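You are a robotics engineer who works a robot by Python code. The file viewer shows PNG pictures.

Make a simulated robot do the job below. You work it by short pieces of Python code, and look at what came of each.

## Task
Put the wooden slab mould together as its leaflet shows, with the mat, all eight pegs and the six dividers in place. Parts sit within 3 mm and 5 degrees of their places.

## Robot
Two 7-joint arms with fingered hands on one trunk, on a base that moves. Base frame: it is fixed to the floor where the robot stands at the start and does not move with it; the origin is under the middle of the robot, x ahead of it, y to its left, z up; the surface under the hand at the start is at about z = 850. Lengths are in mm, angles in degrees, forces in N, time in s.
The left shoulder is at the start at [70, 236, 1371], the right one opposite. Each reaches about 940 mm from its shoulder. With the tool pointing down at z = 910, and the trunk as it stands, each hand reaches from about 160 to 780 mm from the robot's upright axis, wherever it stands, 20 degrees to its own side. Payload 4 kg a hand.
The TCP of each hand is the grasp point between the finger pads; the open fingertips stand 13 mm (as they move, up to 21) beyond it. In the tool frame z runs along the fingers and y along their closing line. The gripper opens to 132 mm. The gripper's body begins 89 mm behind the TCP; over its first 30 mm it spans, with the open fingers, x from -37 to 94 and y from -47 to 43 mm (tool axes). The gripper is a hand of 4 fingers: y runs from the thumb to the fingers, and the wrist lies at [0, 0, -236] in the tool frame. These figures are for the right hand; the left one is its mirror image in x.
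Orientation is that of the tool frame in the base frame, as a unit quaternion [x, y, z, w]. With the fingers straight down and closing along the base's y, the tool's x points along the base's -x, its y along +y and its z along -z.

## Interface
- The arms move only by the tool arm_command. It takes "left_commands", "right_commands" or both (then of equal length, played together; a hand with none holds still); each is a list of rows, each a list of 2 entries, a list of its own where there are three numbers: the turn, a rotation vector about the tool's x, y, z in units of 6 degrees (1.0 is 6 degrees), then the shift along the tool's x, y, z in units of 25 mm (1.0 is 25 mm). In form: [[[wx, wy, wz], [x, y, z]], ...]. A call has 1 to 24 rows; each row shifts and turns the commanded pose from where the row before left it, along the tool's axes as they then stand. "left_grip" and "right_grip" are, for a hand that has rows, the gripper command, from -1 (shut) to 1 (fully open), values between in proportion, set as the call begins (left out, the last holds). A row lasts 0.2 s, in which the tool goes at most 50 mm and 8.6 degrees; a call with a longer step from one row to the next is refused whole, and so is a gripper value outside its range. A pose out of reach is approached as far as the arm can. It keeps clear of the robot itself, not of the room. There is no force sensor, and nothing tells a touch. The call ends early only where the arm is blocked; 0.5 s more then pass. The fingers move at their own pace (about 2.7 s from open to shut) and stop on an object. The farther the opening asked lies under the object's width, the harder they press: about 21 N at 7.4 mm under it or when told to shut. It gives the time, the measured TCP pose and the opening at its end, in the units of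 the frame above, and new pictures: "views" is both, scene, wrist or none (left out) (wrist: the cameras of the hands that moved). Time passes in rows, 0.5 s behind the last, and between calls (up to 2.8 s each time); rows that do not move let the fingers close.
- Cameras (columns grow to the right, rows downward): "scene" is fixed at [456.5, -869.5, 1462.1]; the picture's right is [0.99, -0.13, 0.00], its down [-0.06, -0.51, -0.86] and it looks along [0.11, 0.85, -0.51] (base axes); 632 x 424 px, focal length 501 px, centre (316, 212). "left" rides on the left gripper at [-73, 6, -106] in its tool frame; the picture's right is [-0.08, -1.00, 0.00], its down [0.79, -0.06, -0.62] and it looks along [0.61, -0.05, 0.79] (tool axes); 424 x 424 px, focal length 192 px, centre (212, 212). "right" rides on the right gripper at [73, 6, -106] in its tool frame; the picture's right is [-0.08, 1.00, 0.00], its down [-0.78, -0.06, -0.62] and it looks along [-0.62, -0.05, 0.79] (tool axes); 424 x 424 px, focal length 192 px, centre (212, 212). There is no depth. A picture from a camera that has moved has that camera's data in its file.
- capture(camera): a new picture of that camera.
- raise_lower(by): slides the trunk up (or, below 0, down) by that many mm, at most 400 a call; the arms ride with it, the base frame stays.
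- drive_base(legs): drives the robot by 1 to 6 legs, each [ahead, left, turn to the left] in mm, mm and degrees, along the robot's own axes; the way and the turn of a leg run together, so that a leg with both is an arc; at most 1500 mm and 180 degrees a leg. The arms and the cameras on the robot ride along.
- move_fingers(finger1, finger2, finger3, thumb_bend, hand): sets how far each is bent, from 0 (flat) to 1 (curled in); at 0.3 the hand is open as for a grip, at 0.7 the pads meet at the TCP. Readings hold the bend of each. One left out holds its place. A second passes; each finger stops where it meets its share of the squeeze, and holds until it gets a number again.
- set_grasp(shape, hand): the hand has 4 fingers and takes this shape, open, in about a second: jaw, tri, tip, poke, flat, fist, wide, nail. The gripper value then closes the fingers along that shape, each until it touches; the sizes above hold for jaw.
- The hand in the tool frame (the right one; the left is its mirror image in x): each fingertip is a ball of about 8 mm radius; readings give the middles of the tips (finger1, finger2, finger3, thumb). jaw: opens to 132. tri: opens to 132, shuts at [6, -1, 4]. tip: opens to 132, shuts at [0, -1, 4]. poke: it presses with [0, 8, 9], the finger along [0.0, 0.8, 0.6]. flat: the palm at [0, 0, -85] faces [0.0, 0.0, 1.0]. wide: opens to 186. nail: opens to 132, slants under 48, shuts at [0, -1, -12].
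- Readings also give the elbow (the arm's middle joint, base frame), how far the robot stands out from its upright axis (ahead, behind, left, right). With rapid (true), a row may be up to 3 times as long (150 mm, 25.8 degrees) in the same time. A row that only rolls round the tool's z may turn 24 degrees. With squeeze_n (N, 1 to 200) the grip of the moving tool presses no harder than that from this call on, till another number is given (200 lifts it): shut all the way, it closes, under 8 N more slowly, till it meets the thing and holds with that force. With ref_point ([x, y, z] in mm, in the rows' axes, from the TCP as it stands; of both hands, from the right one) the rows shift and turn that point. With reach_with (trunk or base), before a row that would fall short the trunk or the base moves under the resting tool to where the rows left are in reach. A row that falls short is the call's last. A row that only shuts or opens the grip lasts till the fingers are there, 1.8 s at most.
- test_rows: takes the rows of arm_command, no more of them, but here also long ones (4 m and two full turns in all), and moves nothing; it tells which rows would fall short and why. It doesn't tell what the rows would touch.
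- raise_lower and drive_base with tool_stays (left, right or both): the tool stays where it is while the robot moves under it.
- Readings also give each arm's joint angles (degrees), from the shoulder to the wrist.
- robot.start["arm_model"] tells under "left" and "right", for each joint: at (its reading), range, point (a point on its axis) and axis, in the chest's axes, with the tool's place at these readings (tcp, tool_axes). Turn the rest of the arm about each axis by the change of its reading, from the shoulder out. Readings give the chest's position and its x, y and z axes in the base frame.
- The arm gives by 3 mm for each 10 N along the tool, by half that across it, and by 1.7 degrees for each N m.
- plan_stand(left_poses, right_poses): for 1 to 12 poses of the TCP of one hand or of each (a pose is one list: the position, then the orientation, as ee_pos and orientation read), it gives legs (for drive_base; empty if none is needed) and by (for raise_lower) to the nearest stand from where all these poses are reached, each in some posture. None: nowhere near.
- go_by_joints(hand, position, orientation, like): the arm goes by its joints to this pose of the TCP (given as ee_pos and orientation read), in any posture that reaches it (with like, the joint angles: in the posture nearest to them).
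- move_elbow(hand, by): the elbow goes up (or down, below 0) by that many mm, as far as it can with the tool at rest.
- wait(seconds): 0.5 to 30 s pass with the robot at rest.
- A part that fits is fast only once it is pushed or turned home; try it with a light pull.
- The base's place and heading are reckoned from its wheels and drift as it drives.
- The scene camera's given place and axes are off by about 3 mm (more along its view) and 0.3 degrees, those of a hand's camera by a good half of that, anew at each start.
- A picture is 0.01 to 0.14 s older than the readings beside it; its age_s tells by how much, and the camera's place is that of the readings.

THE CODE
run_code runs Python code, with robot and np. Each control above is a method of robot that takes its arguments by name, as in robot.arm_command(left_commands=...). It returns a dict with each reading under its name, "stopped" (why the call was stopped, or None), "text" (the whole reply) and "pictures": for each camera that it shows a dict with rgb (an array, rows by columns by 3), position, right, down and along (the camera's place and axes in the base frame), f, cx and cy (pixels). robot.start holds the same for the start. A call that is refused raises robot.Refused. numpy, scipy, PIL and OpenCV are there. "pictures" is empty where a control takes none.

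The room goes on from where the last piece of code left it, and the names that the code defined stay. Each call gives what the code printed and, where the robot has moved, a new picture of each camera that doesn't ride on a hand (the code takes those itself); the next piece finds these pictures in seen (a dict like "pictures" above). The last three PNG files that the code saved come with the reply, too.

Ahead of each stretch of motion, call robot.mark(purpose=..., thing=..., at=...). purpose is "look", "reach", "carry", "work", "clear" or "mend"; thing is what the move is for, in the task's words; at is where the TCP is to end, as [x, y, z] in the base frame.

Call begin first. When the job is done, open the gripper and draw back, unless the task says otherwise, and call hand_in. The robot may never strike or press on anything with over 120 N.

Request:
begin()

```text
The code runs in /workdir/runs/start0.
t: 0.0
left_ee_pos: [371.7, 419.2, 1135.4]
left_orientation: [0.0, 1.0, -0.001, 0.0]
left_gripper_width: 131.8
left_shape: jaw
left_bend: [0.3, 0.3, 0.3, 0.3]
left_fingertips: [[-24.1, 73.6, 4.9], [0.4, 73.7, 5.0], [23.3, 73.6, 4.4], [0.3, -76.3, 3.7]]
left_joint angles: [-7.2, 115.4, 6.4, 128.8, -72.4, 18.2, -135.3]
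left_elbow: [119.2, 549.2, 1516.9]
right_ee_pos: [569.4, 12.5, 1154.9]
right_orientation: [0.001, 1.0, -0.001, -0.001]
right_gripper_width: 131.9
right_shape: jaw
right_bend: [0.3, 0.3, 0.3, 0.3]
right_fingertips: [[23.0, 73.8, 4.7], [-0.4, 73.5, 4.6], [-23.3, 74.2, 4.9], [0.1, -74.7, 4.1]]
right_joint angles: [109.8, 3.3, -103.7, 73.7, -83.7, 22.4, 69.3]
right_elbow: [399.1, -226.0, 1481.0]
trunk travel left (down, up): [-850.0, 90.0]
robot x, y, heading: [-1.7, -2.0, 0.1]
stands out: [620.0, 288.0, 635.0, 299.0]
chest position: [3.3, 2.7, 1369.9]
chest axes: [[1.0, 0.0, -0.0032], [0.0, 1.0, -0.0018], [0.0032, 0.0018, 1.0]]
at 0 s; pictures: scene
```

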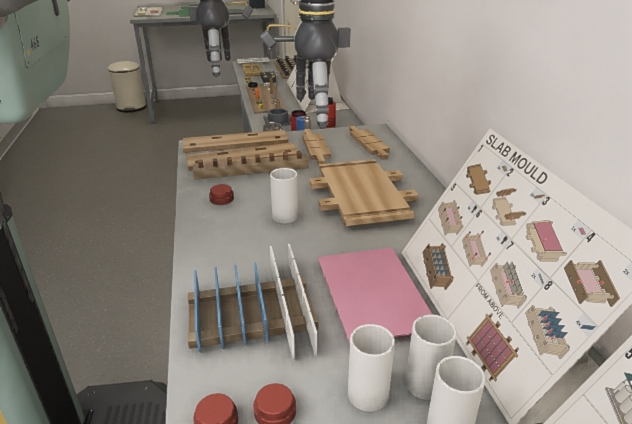

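```python
from PIL import Image
import json
print(robot.start.keys())
def save(p, name, scale=2, crop=None):
    im = Image.fromarray(p['rgb'].astype(np.uint8))
    if crop: im = im.crop(crop)
    im = im.resize((int(im.width*scale), int(im.height*scale)), Image.LANCZOS)
    im.save(name)
P={}
for c in ['scene','left','right']:
    r = robot.capture(camera=c)
    P[c]=r['pictures'][c]
    print(c,{k:v for k,v in P[c].items() if k!='rgb'})
save(P['scene'],'scene.png',2.5)
save(P['left'],'left.png',2.5)
save(P['right'],'right.png',2.5)
print(robot.start['arm_model'])
```

```text
dict_keys(['stopped', 'text', 't', 'left_ee_pos', 'left_orientation', 'left_gripper_width', 'left_shape', 'left_bend', 'left_fingertips', 'left_joint angles', 'left_elbow', 'right_ee_pos', 'right_orientation', 'right_gripper_width', 'right_shape', 'right_bend', 'right_fingertips', 'right_joint angles', 'right_elbow', 'trunk travel left (down, up)', 'robot x, y, heading', 'stands out', 'chest position', 'chest axes', 'pictures', 'arm_model'])
scene {'position': array([ 456.5, -869.5, 1462.1]), 'right': array([ 0.992, -0.126,  0.   ]), 'down': array([-0.0643, -0.5061, -0.8601]), 'along': array([ 0.1083,  0.8532, -0.5101]), 'f': 501.4, 'cx': 316.0, 'cy': 212.0, 'age_s': 0.078}
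left {'position': array([ 444.5,  425.6, 1239.3]), 'right': array([ 0.0777, -0.997 ,  0.0028]), 'down': array([-0.7838, -0.0593,  0.6181]), 'along': array([-0.6161, -0.0502, -0.7861]), 'f': 191.5, 'cx': 212.0, 'cy': 212.0, 'age_s': 0.027}
right {'position': array([ 494.5,   19.6, 1260.3]), 'right': array([7.74e-02, 9.97e-01, 3.00e-04]), 'down': array([ 0.785 , -0.0612,  0.6164]), 'along': array([ 0.6147, -0.0475, -0.7874]), 'f': 191.5, 'cx': 212.0, 'cy': 212.0, 'age_s': 0.024}
{'left': {'at': [-7.22, 115.36, 6.36, 128.81, -72.38, 18.24, -135.27], 'range': [[-66.0, 170.0], [-23.0, 147.0], [-147.0, 147.0], [2.0, 144.0], [-84.0, 84.0], [-115.0, 115.0], [-172.0, 172.0]], 'point': [[65.6, 159.8, 0.8], [65.6, 233.0, 0.9], [71.0, 327.1, 45.4], [115.2, 545.2, 148.4], [344.9, 397.4, 78.6], [362.6, 415.1, 4.2], [362.9, 415.2, -50.8]], 'axis': [[0.0, -1.0, -0.0018], [0.9925, 0.0002, -0.1225], [-0.0525, -0.9029, -0.4267], [-0.0001, 0.4273, -0.9041], [-0.6667, -0.6739, -0.3184], [-0.7104, 0.7038, -0.0021], [-0.0055, -0.0026, 1.0]], 'slides': [False, False, False, False, False, False, False], 'tcp': [363.9, 415.7, -232.1], 'tool_axes': [[-1.0, 0.0001, -0.0055], [0.0, 1.0, 0.0027], [0.0055, 0.0026, -1.0]]}, 'right': {'at': [109.83, 3.33, -103.71, 73.72, -83.68, 22.37, 69.27], 'range': [[-66.0, 170.0], [-23.0, 147.0], [-147.0, 147.0], [2.0, 144.0], [-84.0, 84.0], [-115.0, 115.0], [-172.0, 172.0]], 'point': [[65.6, -164.7, 0.2], [65.6, -238.0, 0.1], [163.3, -244.1, 35.7], [395.6, -227.9, 112.4], [532.5, 18.1, 97.1], [560.8, 7.6, 24.6], [561.1, 7.8, -30.4]], 'axis': [[0.0, -1.0, -0.0018], [0.3422, 0.0017, -0.9396], [0.938, -0.0588, 0.3416], [-0.3195, 0.2349, 0.918], [0.8628, -0.3284, 0.3844], [0.3542, 0.9351, 0.0039], [0.0053, 0.0022, -1.0]], 'slides': [False, False, False, False, False,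 False, False], 'tcp': [562.0, 8.2, -211.7], 'tool_axes': [[-1.0, 0.0004, -0.0053], [0.0003, 1.0, 0.0022], [0.0053, 0.0022, -1.0]]}}
at 0 s; pictures: scene.png, left.png, right.png
```

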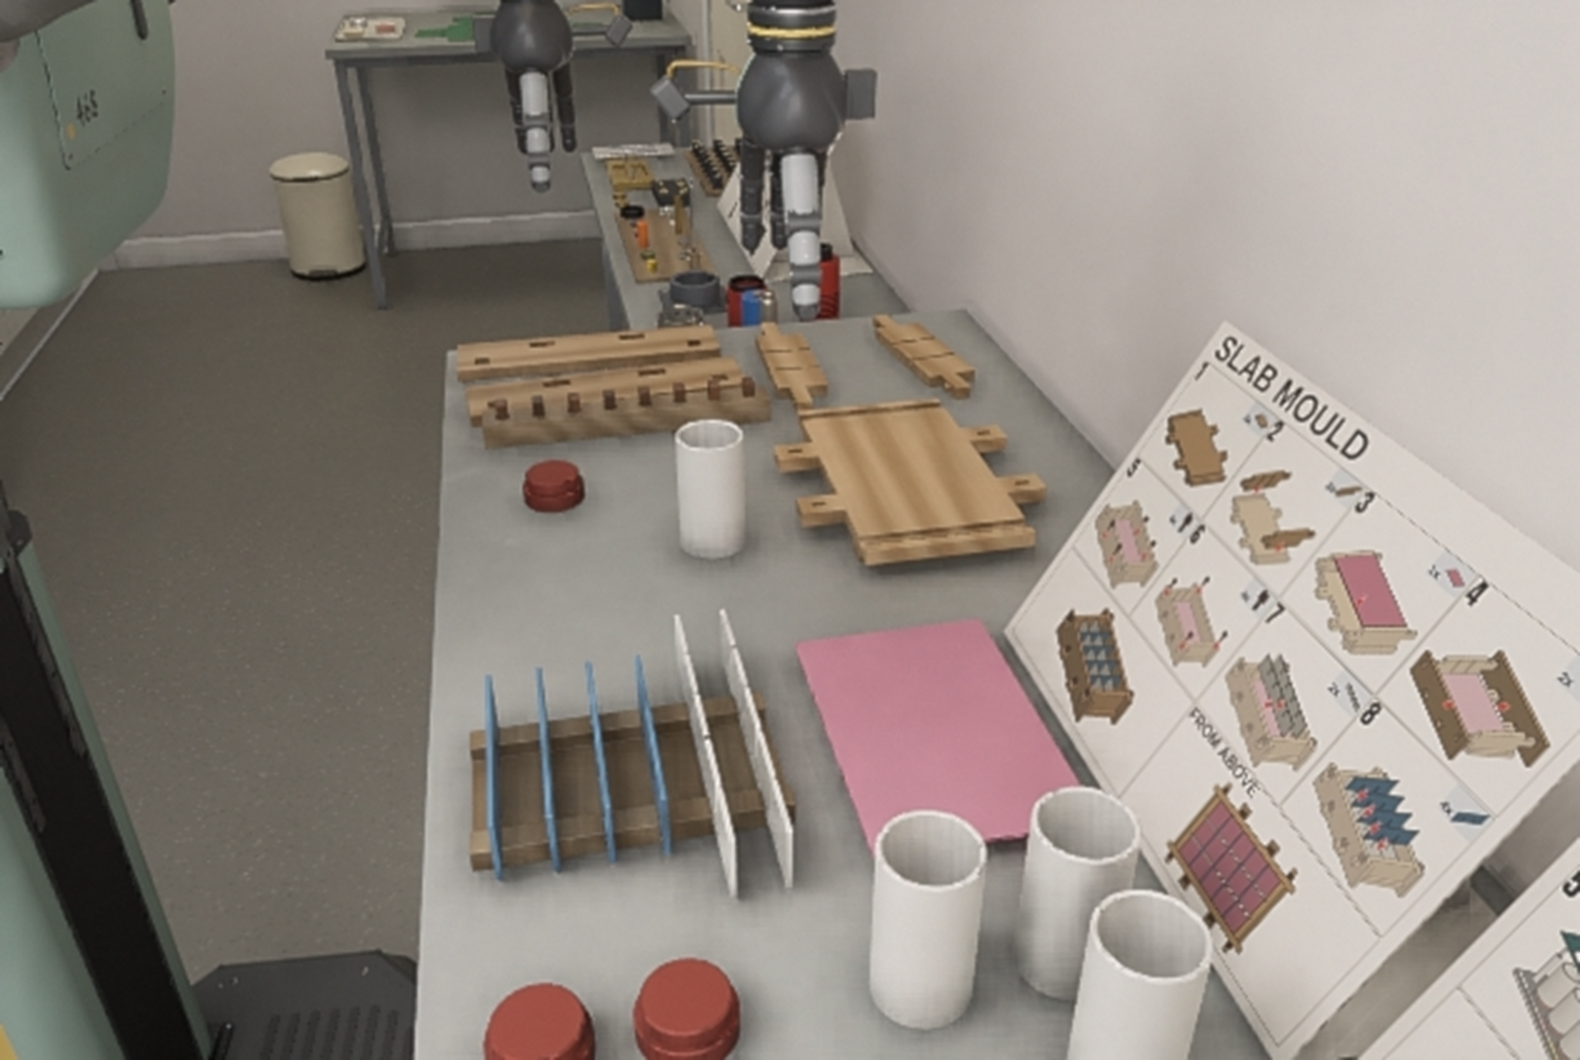

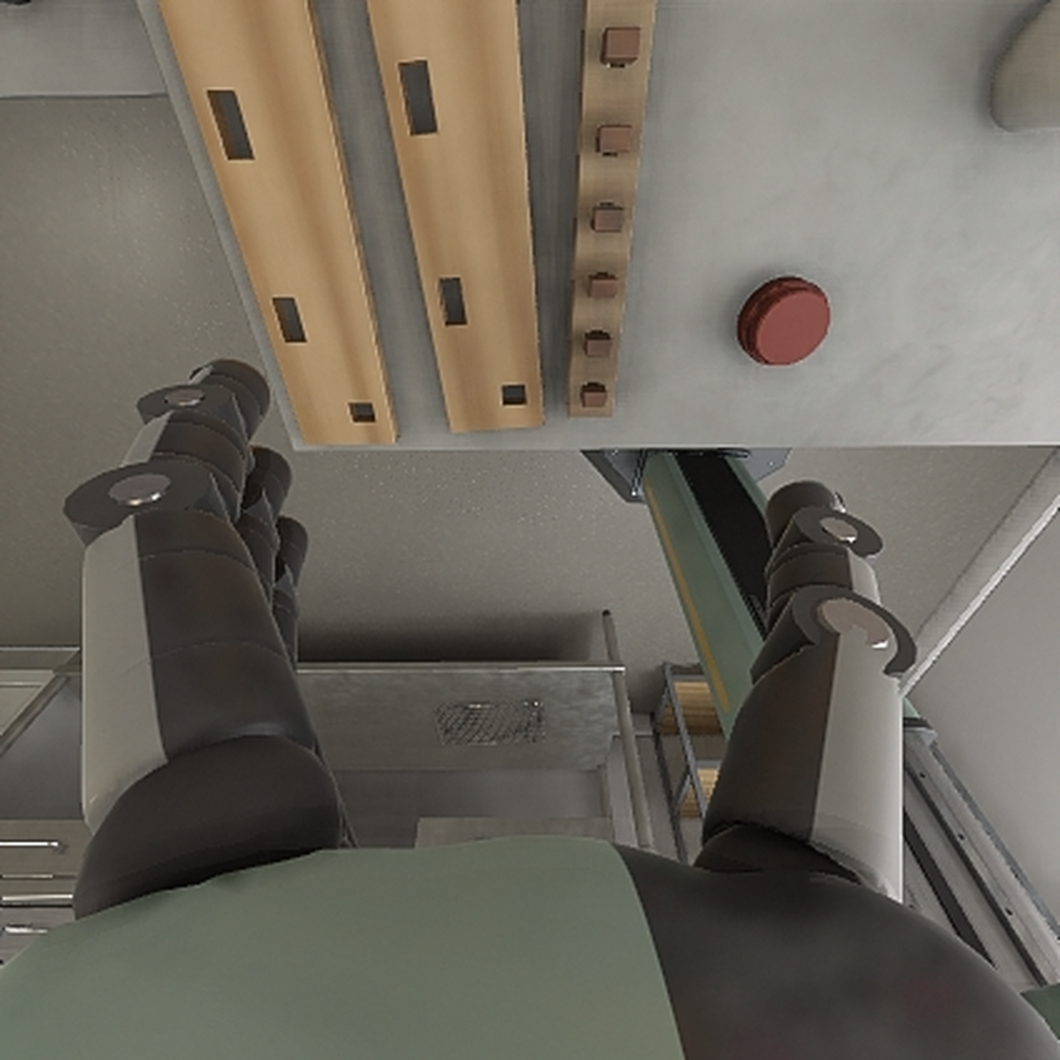

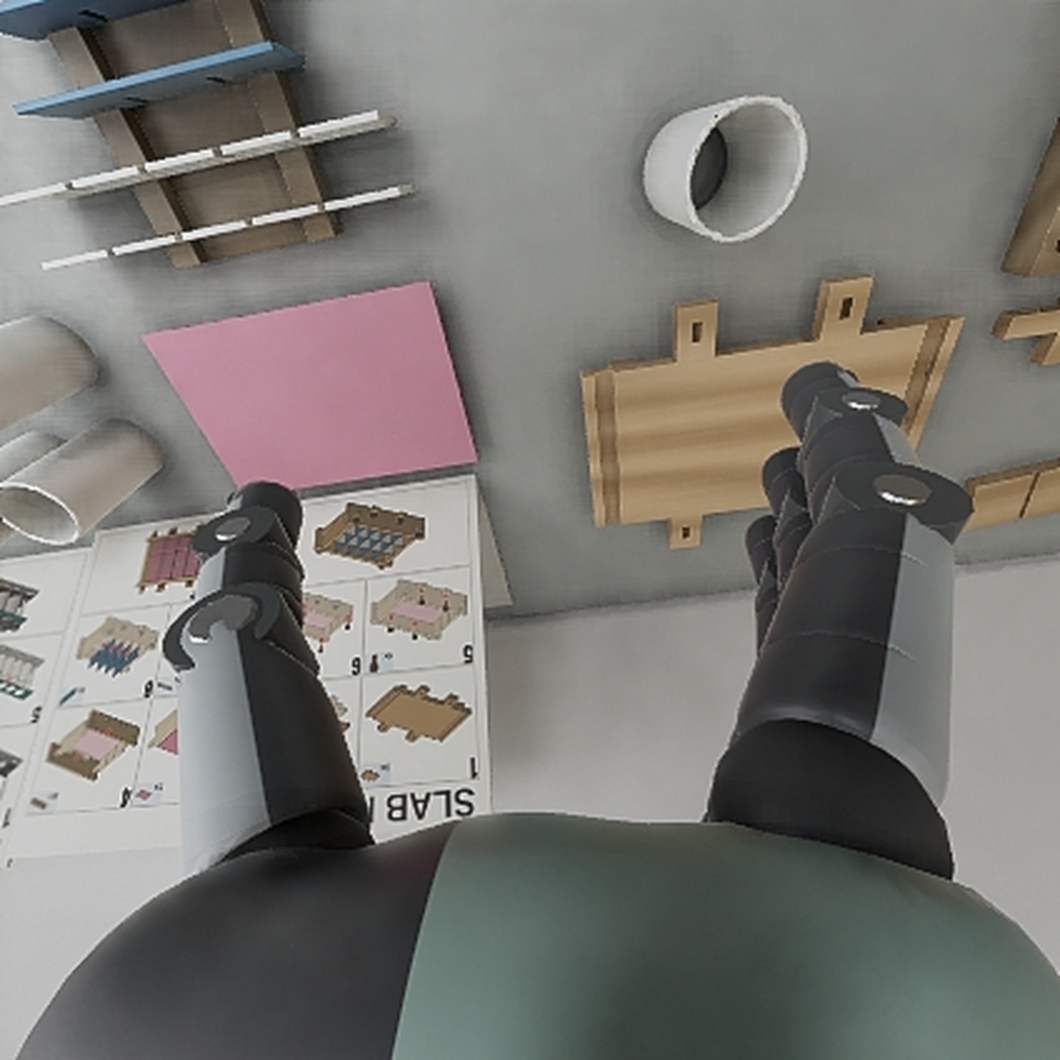

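```python
import cv2
def avg(cam,n=8):
    acc=None
    for i in range(n):
        p=robot.capture(camera=cam)['pictures'][cam]
        acc = p['rgb'].astype(float) if acc is None else acc+p['rgb']
    p=dict(p); p['rgb']=acc/n
    return p
S0=avg('scene',16); R0=avg('right',12); L0=avg('left',12)
def save(p, name, scale=2, crop=None):
    a=p['rgb'] if isinstance(p,dict) else p
    a=np.clip(a,0,255).astype(np.float32)
    if crop: a=a[crop[1]:crop[3],crop[0]:crop[2]]
    a=cv2.resize(a,None,fx=scale,fy=scale,interpolation=cv2.INTER_CUBIC)
    Image.fromarray(np.clip(a,0,255).astype(np.uint8)).save(name)
save(S0,'a.png',5,(395,120,632,424))
src=np.float32([[1226/2.5,321/2.5],[1005/2.5,630/2.5],[1280/2.5,1058/2.5],[1580/2.5+25,565/2.5+19]])
save(S0,'b.png',6,(170,115,425,240))
save(S0,'c.png',6,(170,230,440,380))
```

```text
at 0 s; pictures: a.png, b.png, c.png
```

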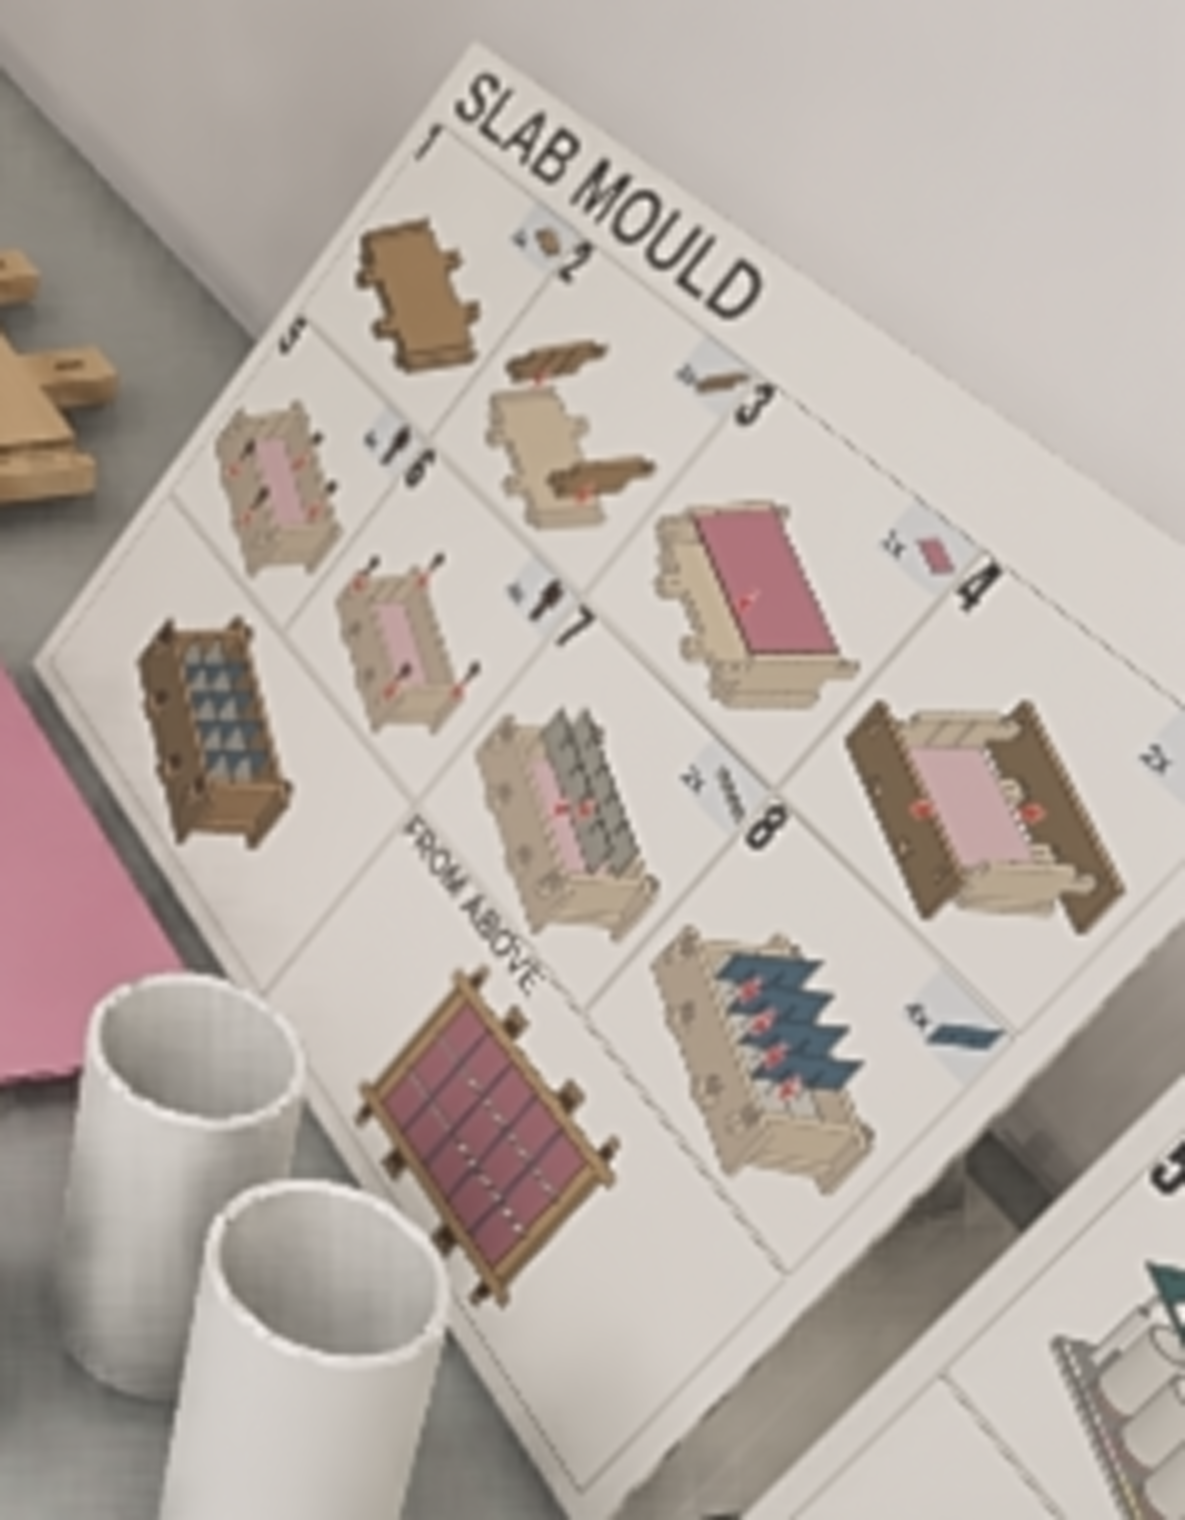

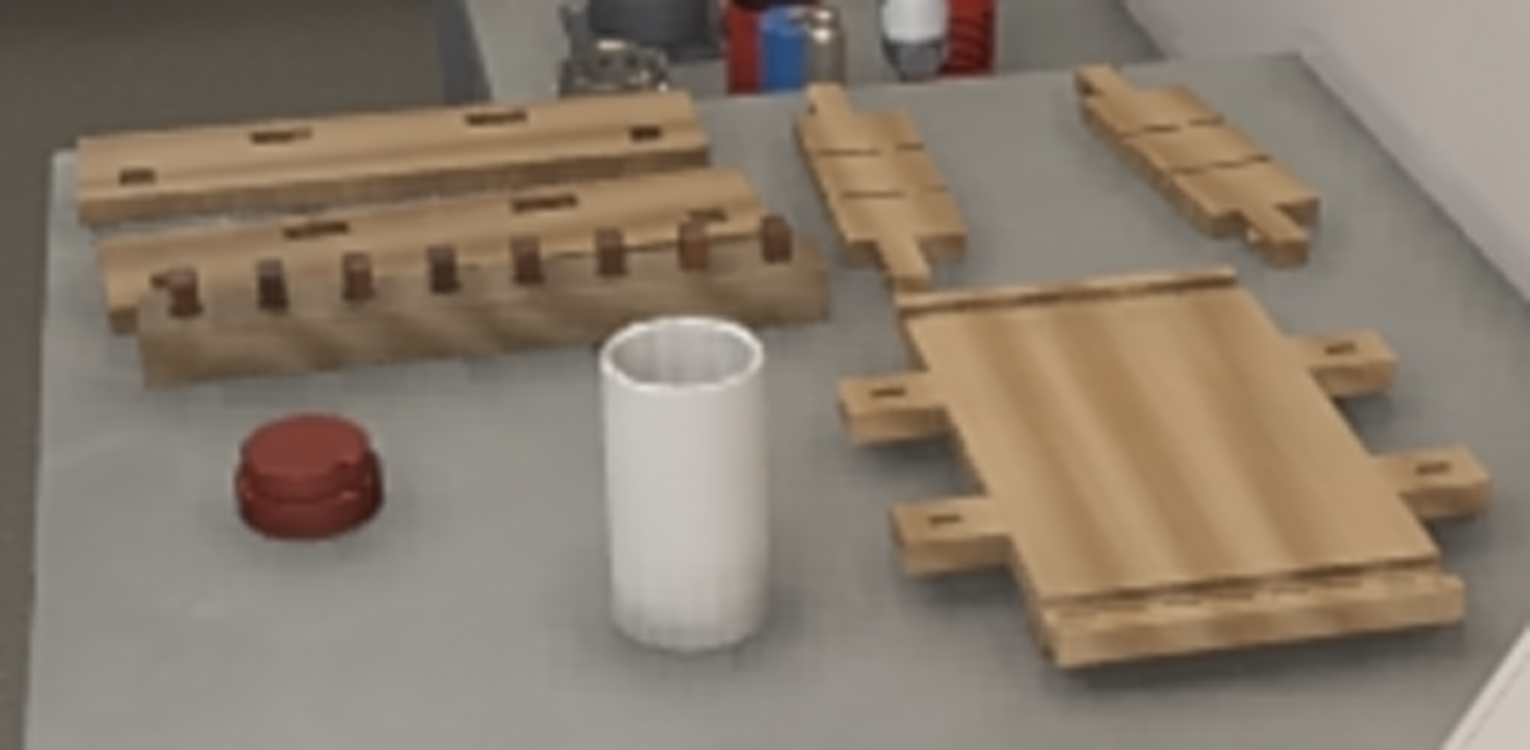

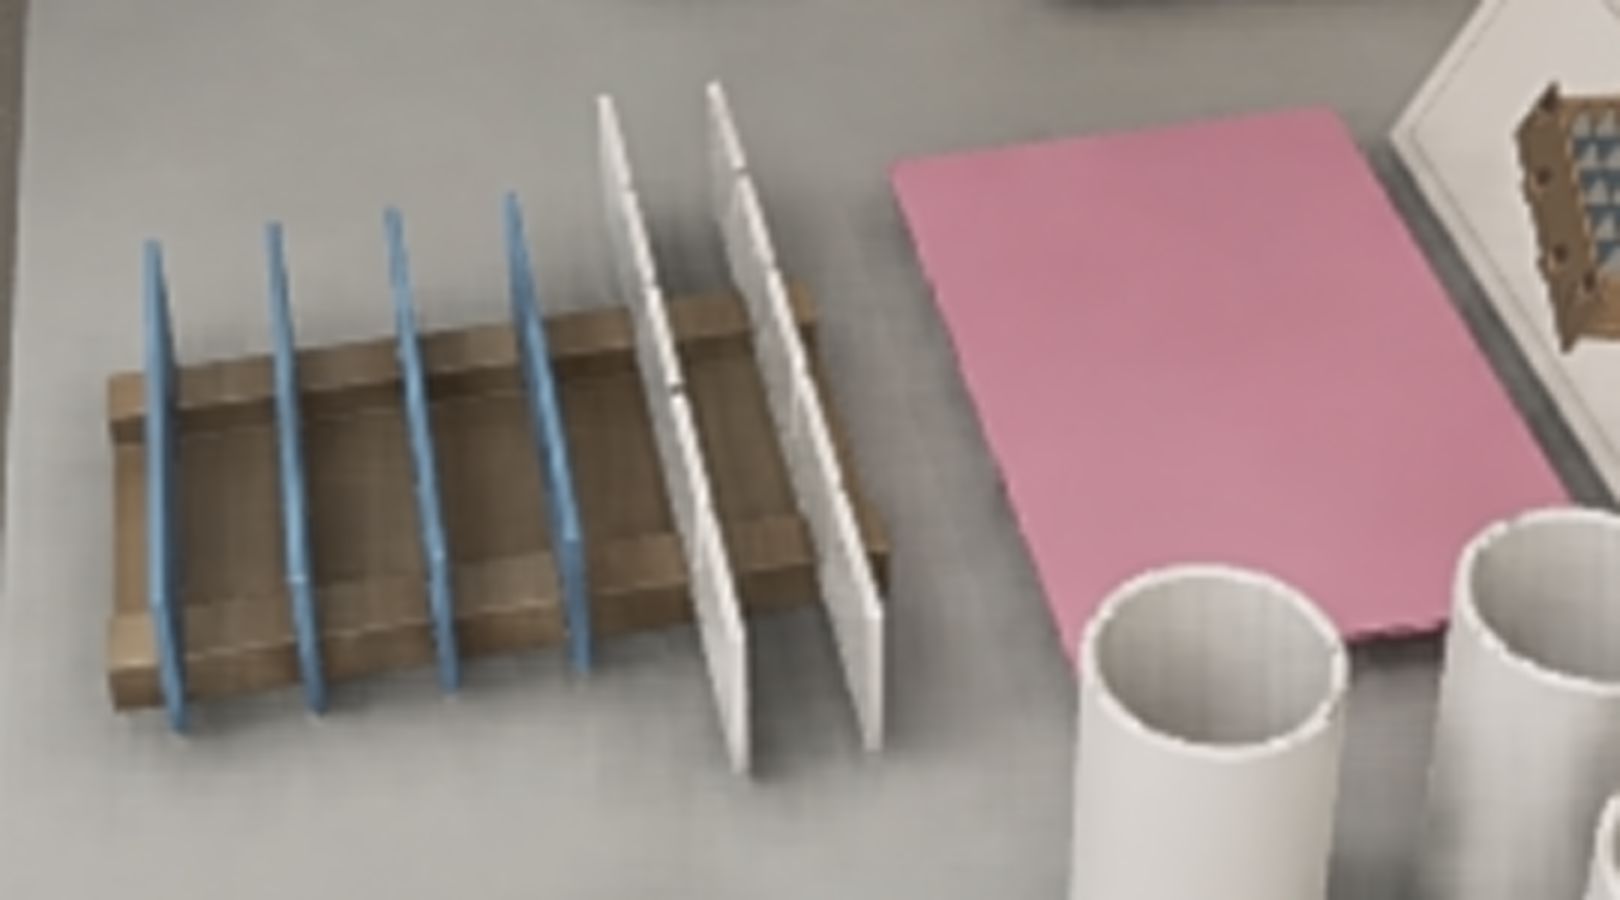

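```python
pts=np.float32([[440,125],[53,662],[582,1490],[1012,1037],[785,1272],[308,316],[172,495],[778,790],[415,805]])/5+np.float32([395,120])-0.5
dst=np.float32([[0,0],[0,3],[4,3],[4,1],[4,2],[0,1],[0,2],[3,1],[2,2]])*np.float32([400,380])+40
H,_=cv2.findHomography(pts,dst)
w=cv2.warpPerspective(S0['rgb'].astype(np.float32),H,(1700,1250),flags=cv2.INTER_LANCZOS4)
w=np.clip((w-20)*1.2,0,255)
Image.fromarray(w.astype(np.uint8)).save('a.png')
save(np.rot90(R0['rgb'][180:360,0:220],2),'b.png',7)
save(R0['rgb'][0:230,212:424],'c.png',6)
```

```text
at 0 s; pictures: a.png, b.png, c.png
```

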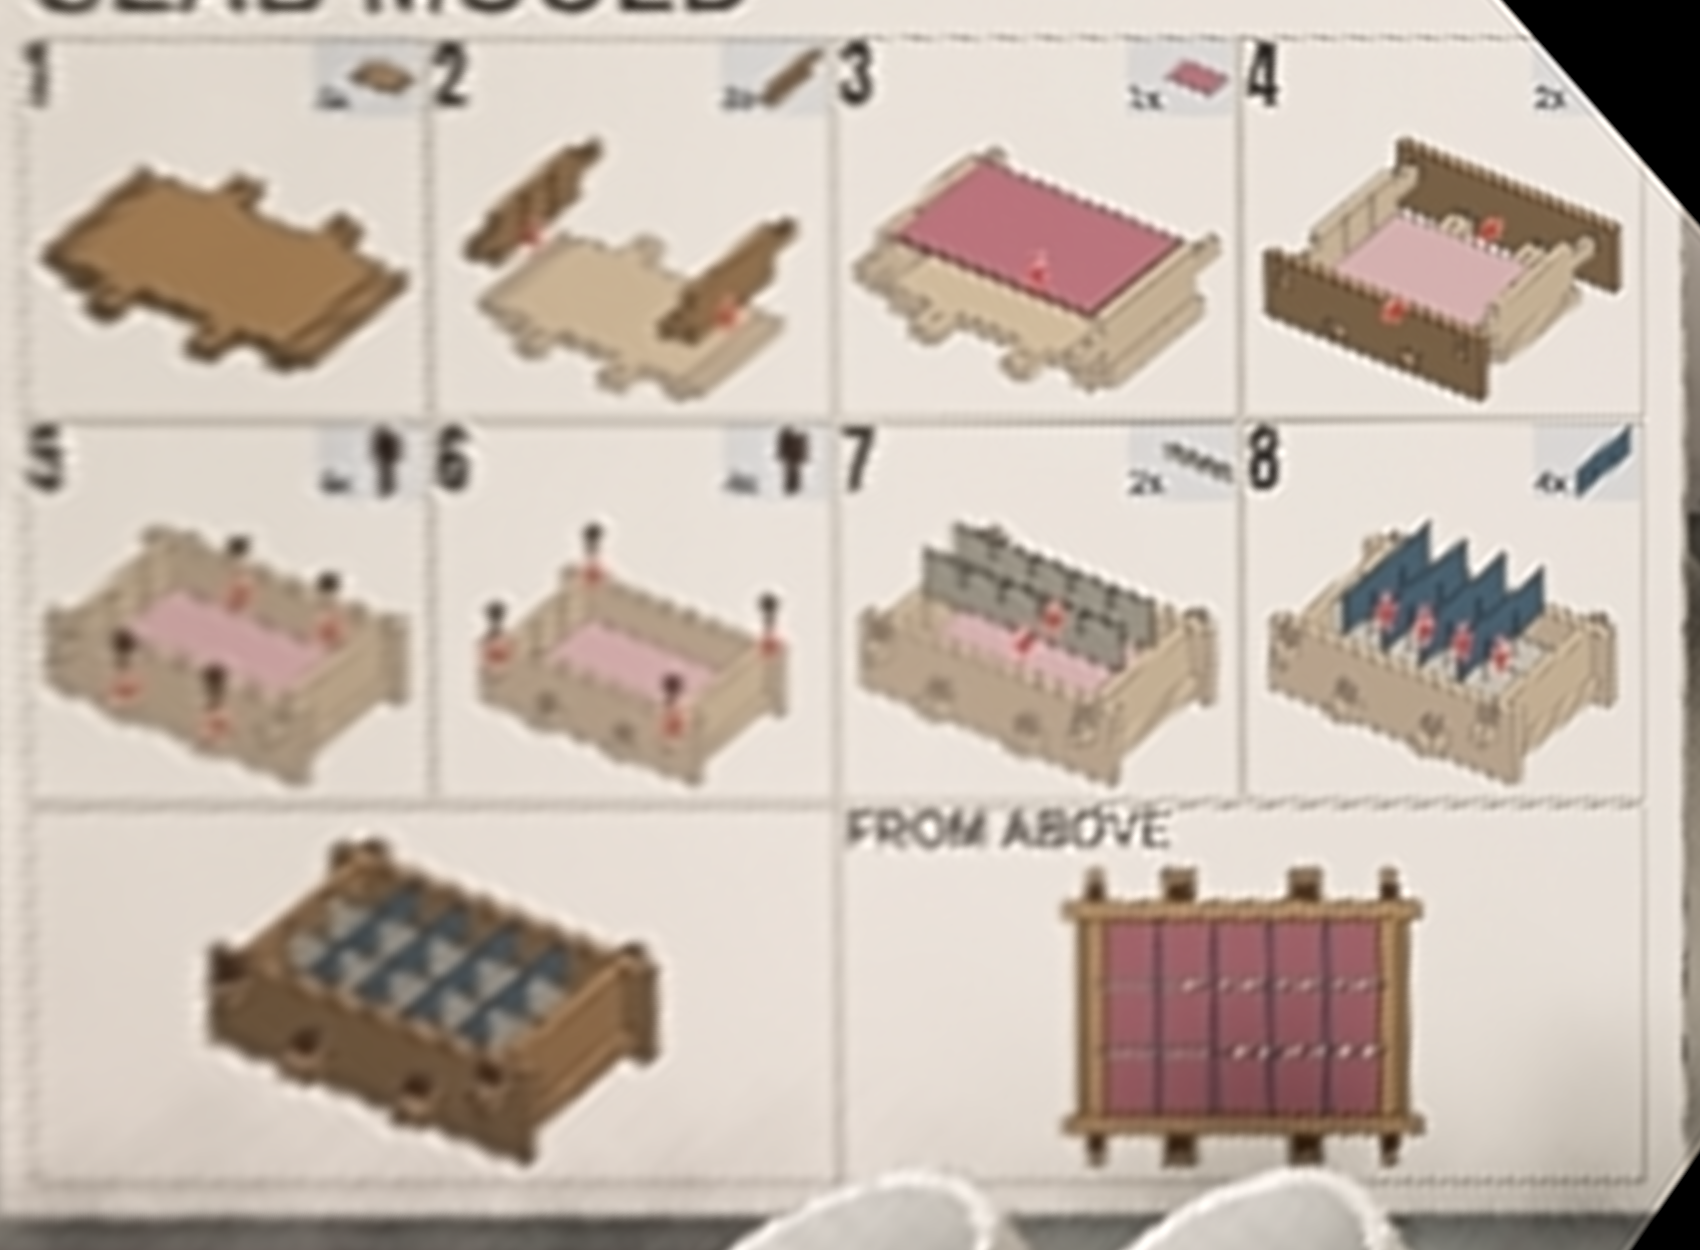

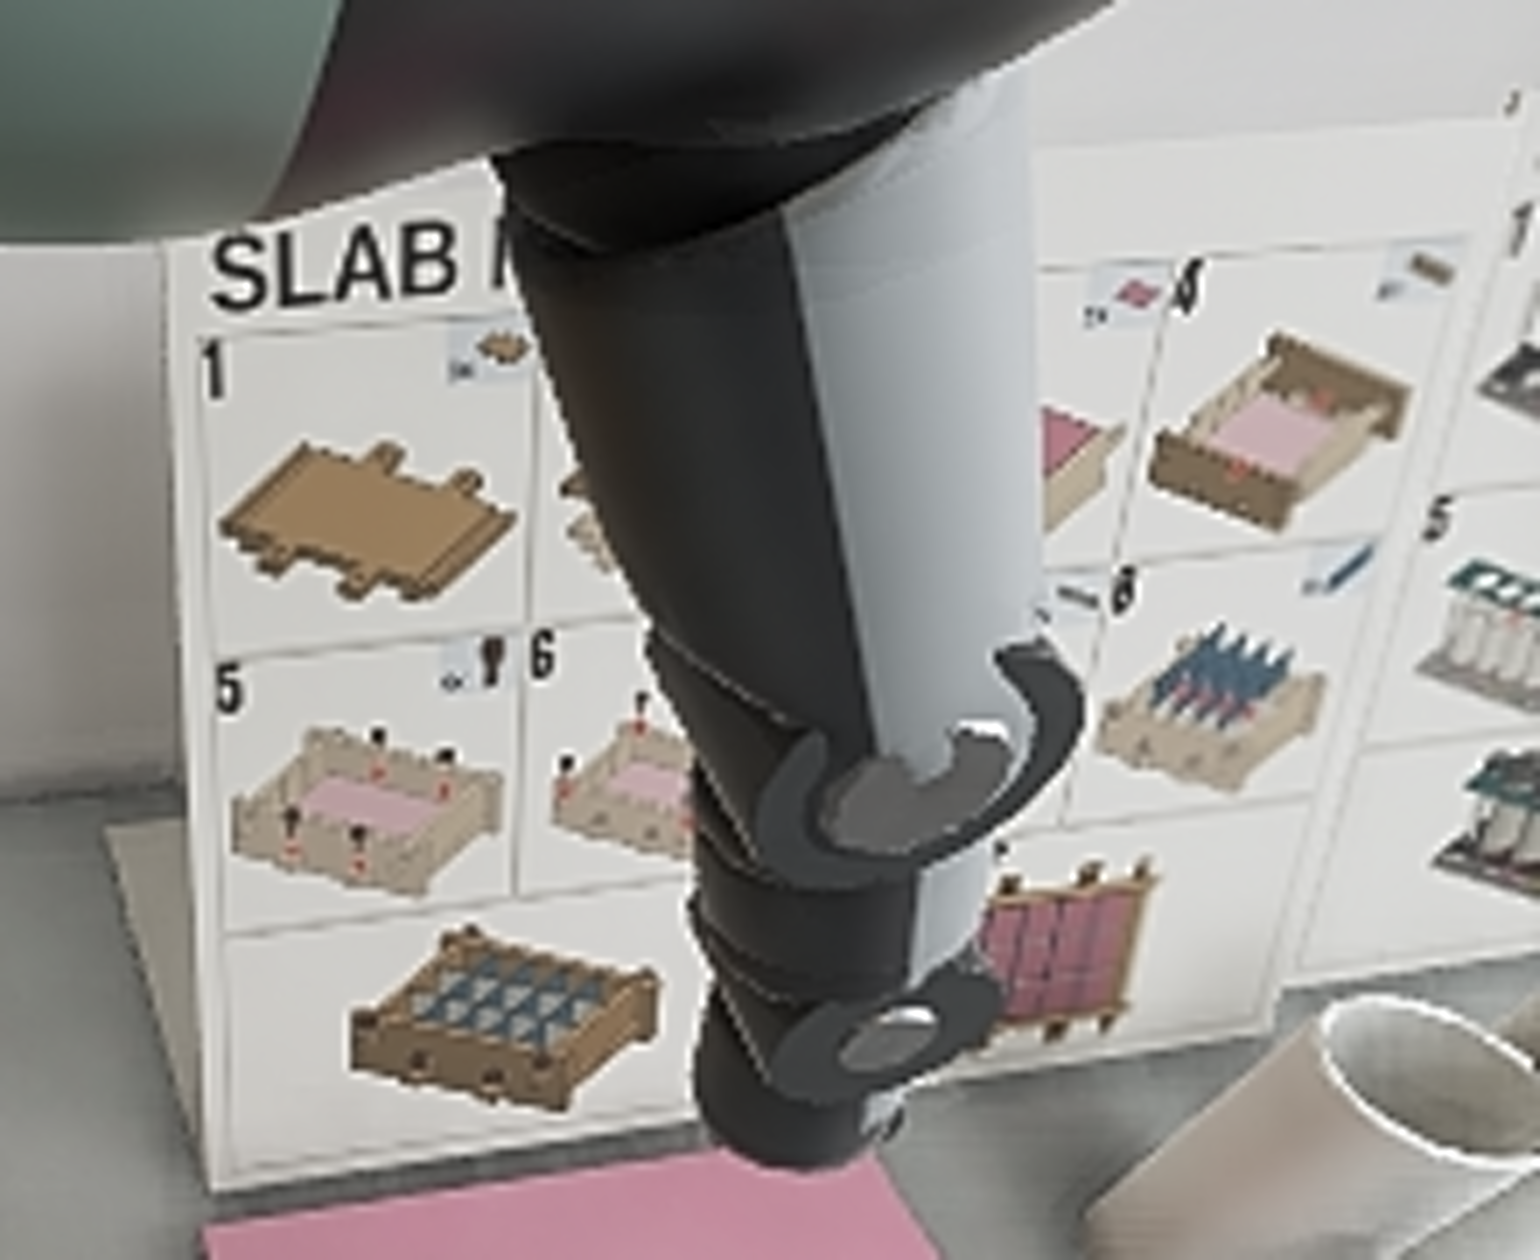

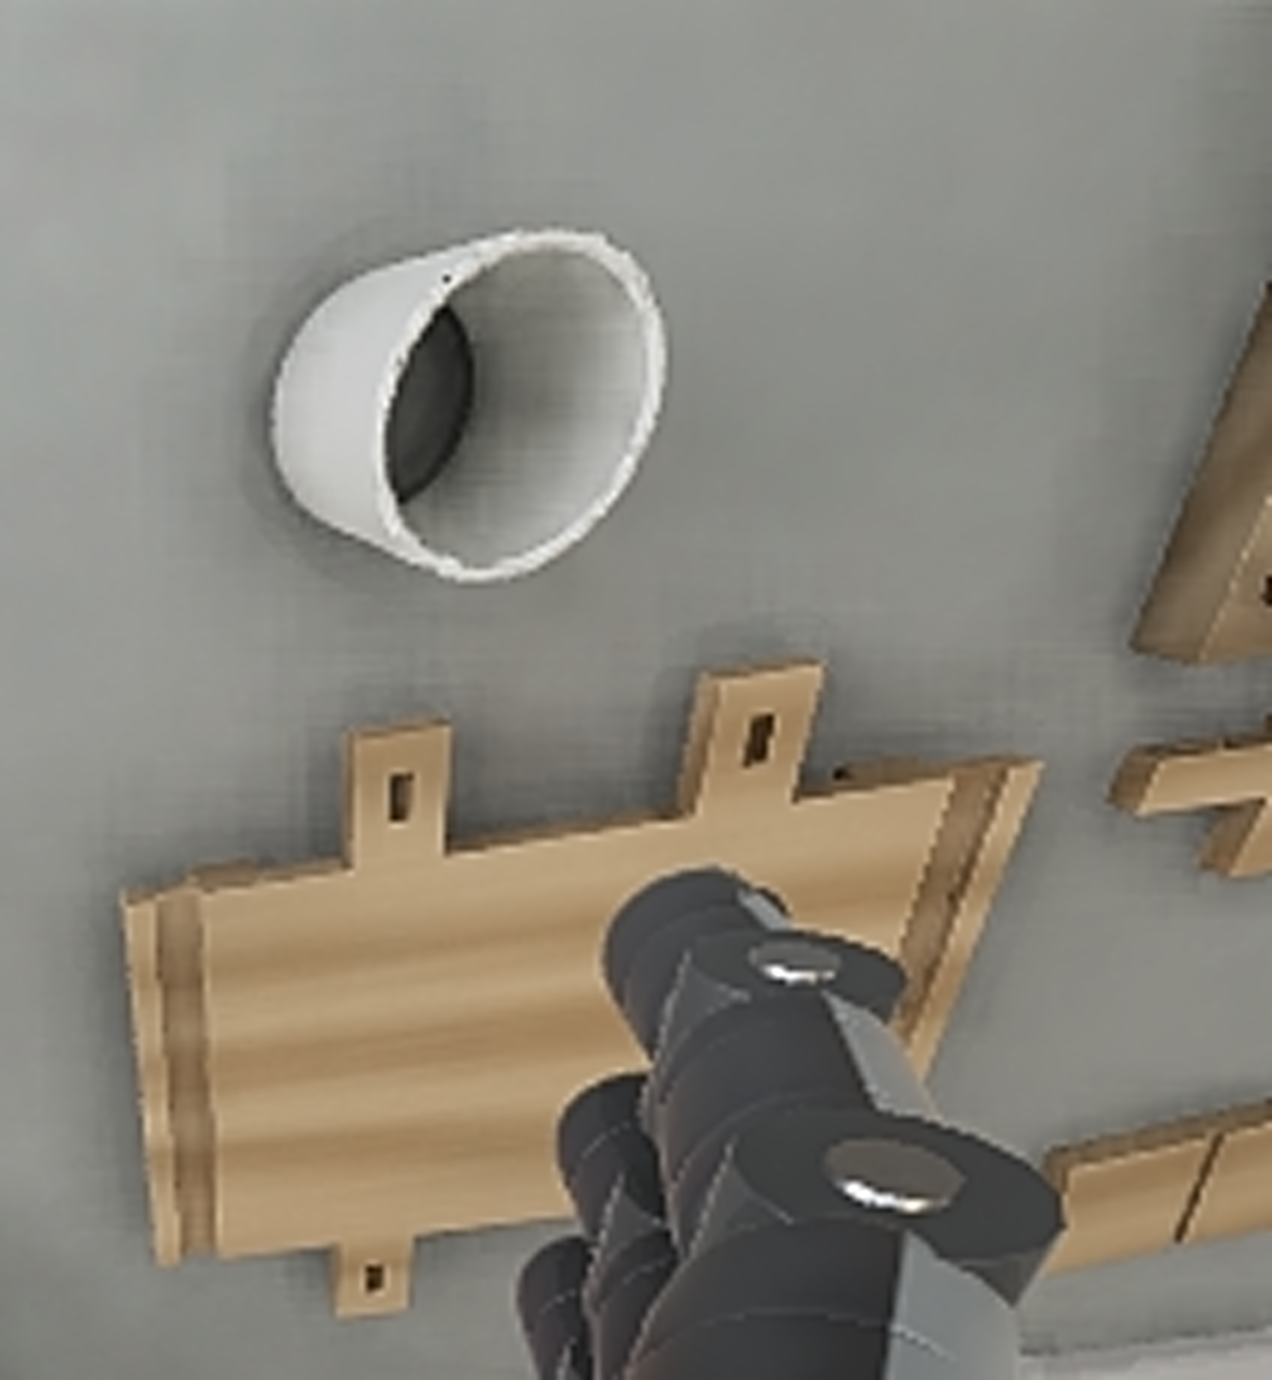

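```python
lib = r'''
import numpy as np, cv2
from PIL import Image, ImageDraw
from scipy.spatial.transform import Rotation as Rot
def camR(p):
    M=np.array([p['right'],p['down'],p['along']]).T
    U,_,Vt=np.linalg.svd(M); return U@Vt
def proj(p,X):
    X=np.asarray(X,float); d=(X-p['position'])@camR(p)
    return np.stack([p['cx']+p['f']*d[...,0]/d[...,2],p['cy']+p['f']*d[...,1]/d[...,2]],-1)
def ray(p,uv):
    d=camR(p)@np.array([(uv[0]-p['cx'])/p['f'],(uv[1]-p['cy'])/p['f'],1.]); return d/np.linalg.norm(d)
def atz(p,uv,z):
    d=ray(p,uv); return p['position']+d*(z-p['position'][2])/d[2]
def onplane(p,uv,P0,n):
    d=ray(p,uv); n=np.array(n,float); return p['position']+d*((np.array(P0)-p['position'])@n)/(d@n)
def tri(*obs):
    A=np.zeros((3,3)); b=np.zeros(3)
    for p,uv in obs:
        d=ray(p,uv); M=np.eye(3)-np.outer(d,d); A+=M; b+=M@p['position']
    X=np.linalg.solve(A,b)
    return X,[round(float(np.linalg.norm(proj(p,X)-uv)),2) for p,uv in obs]
def sample(p,X):
    uv=proj(p,X)-0.5
    d=(X-p['position'])@camR(p)
    uv[d[...,2]<1]=-100
    return cv2.remap(p['rgb'].astype(np.float32),uv[...,0].astype(np.float32),uv[...,1].astype(np.float32),cv2.INTER_CUBIC)
def ortho(p,z,xr,yr,s=2,name=None,grid=20,gain=1.0):
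    # picture: right = +x, up = +y
    xs=xr[0]+(np.arange(int((xr[1]-xr[0])*s))+0.5)/s; ys=yr[1]-(np.arange(int((yr[1]-yr[0])*s))+0.5)/s
    X,Y=np.meshgrid(xs,ys); a=sample(p,np.stack([X,Y,np.full_like(X,z)],-1))*gain
    im=Image.fromarray(np.clip(a,0,255).astype(np.uint8)); d=ImageDraw.Draw(im,'RGBA')
    if grid:
        for x in range(int(np.ceil(xr[0]/grid))*grid,int(xr[1]),grid):
            u=(x-xr[0])*s; d.line([(u,0),(u,im.height)],fill=(0,255,255,60)); d.text((u+2,2),str(x),fill=(255,255,0,255))
        for y in range(int(np.ceil(yr[0]/grid))*grid,int(yr[1]),grid):
            v=(yr[1]-y)*s; d.line([(0,v),(im.width,v)],fill=(0,255,255,60)); d.text((2,v+2),str(y),fill=(255,255,0,255))
    if name: im.save(name)
    return im
def zoom(p,box,s,name=None,grid=10,pts=None,segs=None,gain=1.0):
    u=box[0]+(np.arange(int((box[2]-box[0])*s))+0.5)/s-0.5; v=box[1]+(np.arange(int((box[3]-box[1])*s))+0.5)/s-0.5
    U,V=np.meshgrid(u,v)
    a=cv2.remap(p['rgb'].astype(np.float32),U.astype(np.float32),V.astype(np.float32),cv2.INTER_CUBIC)*gain
    im=Image.fromarray(np.clip(a,0,255).astype(np.uint8)); d=ImageDraw.Draw(im,'RGBA')
    if grid:
        for x in range(int(np.ceil(box[0]/grid))*grid,int(box[2]),grid):
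            uu=(x-box[0])*s; d.line([(uu,0),(uu,im.height)],fill=(0,255,255,40)); d.text((uu+2,2),str(x),fill=(255,255,0,255))
        for y in range(int(np.ceil(box[1]/grid))*grid,int(box[3]),grid):
            vv=(y-box[1])*s; d.line([(0,vv),(im.width,vv)],fill=(0,255,255,40)); d.text((2,vv+2),str(y),fill=(255,255,0,255))
    if pts is not None:
        for X in pts:
            q=(proj(p,X)-box[:2])*s; d.ellipse([q[0]-3,q[1]-3,q[0]+3,q[1]+3],outline=(255,0,0,255))
    if segs is not None:
        for A,B in segs:
            if ((np.array([A,B])-p['position'])@camR(p))[:,2].min()<5: continue
            q=(proj(p,A)-box[:2])*s; r=(proj(p,B)-box[:2])*s; d.line([tuple(q),tuple(r)],fill=(255,0,0,200))
    if name: im.save(name)
    return im
'''
open('lib.py','w').write(lib); exec(lib)
np.set_printoptions(precision=2,suppress=True,linewidth=160)
ortho(S0,850,(220,950),(-500,560),1.3,'a.png',50)
ortho(R0,850,(220,950),(-500,560),1.3,'b.png',50)
ortho(L0,865,(220,600),(150,560),3,'c.png',20)
```

```text
at 0 s; pictures: a.png, b.png, c.png
```

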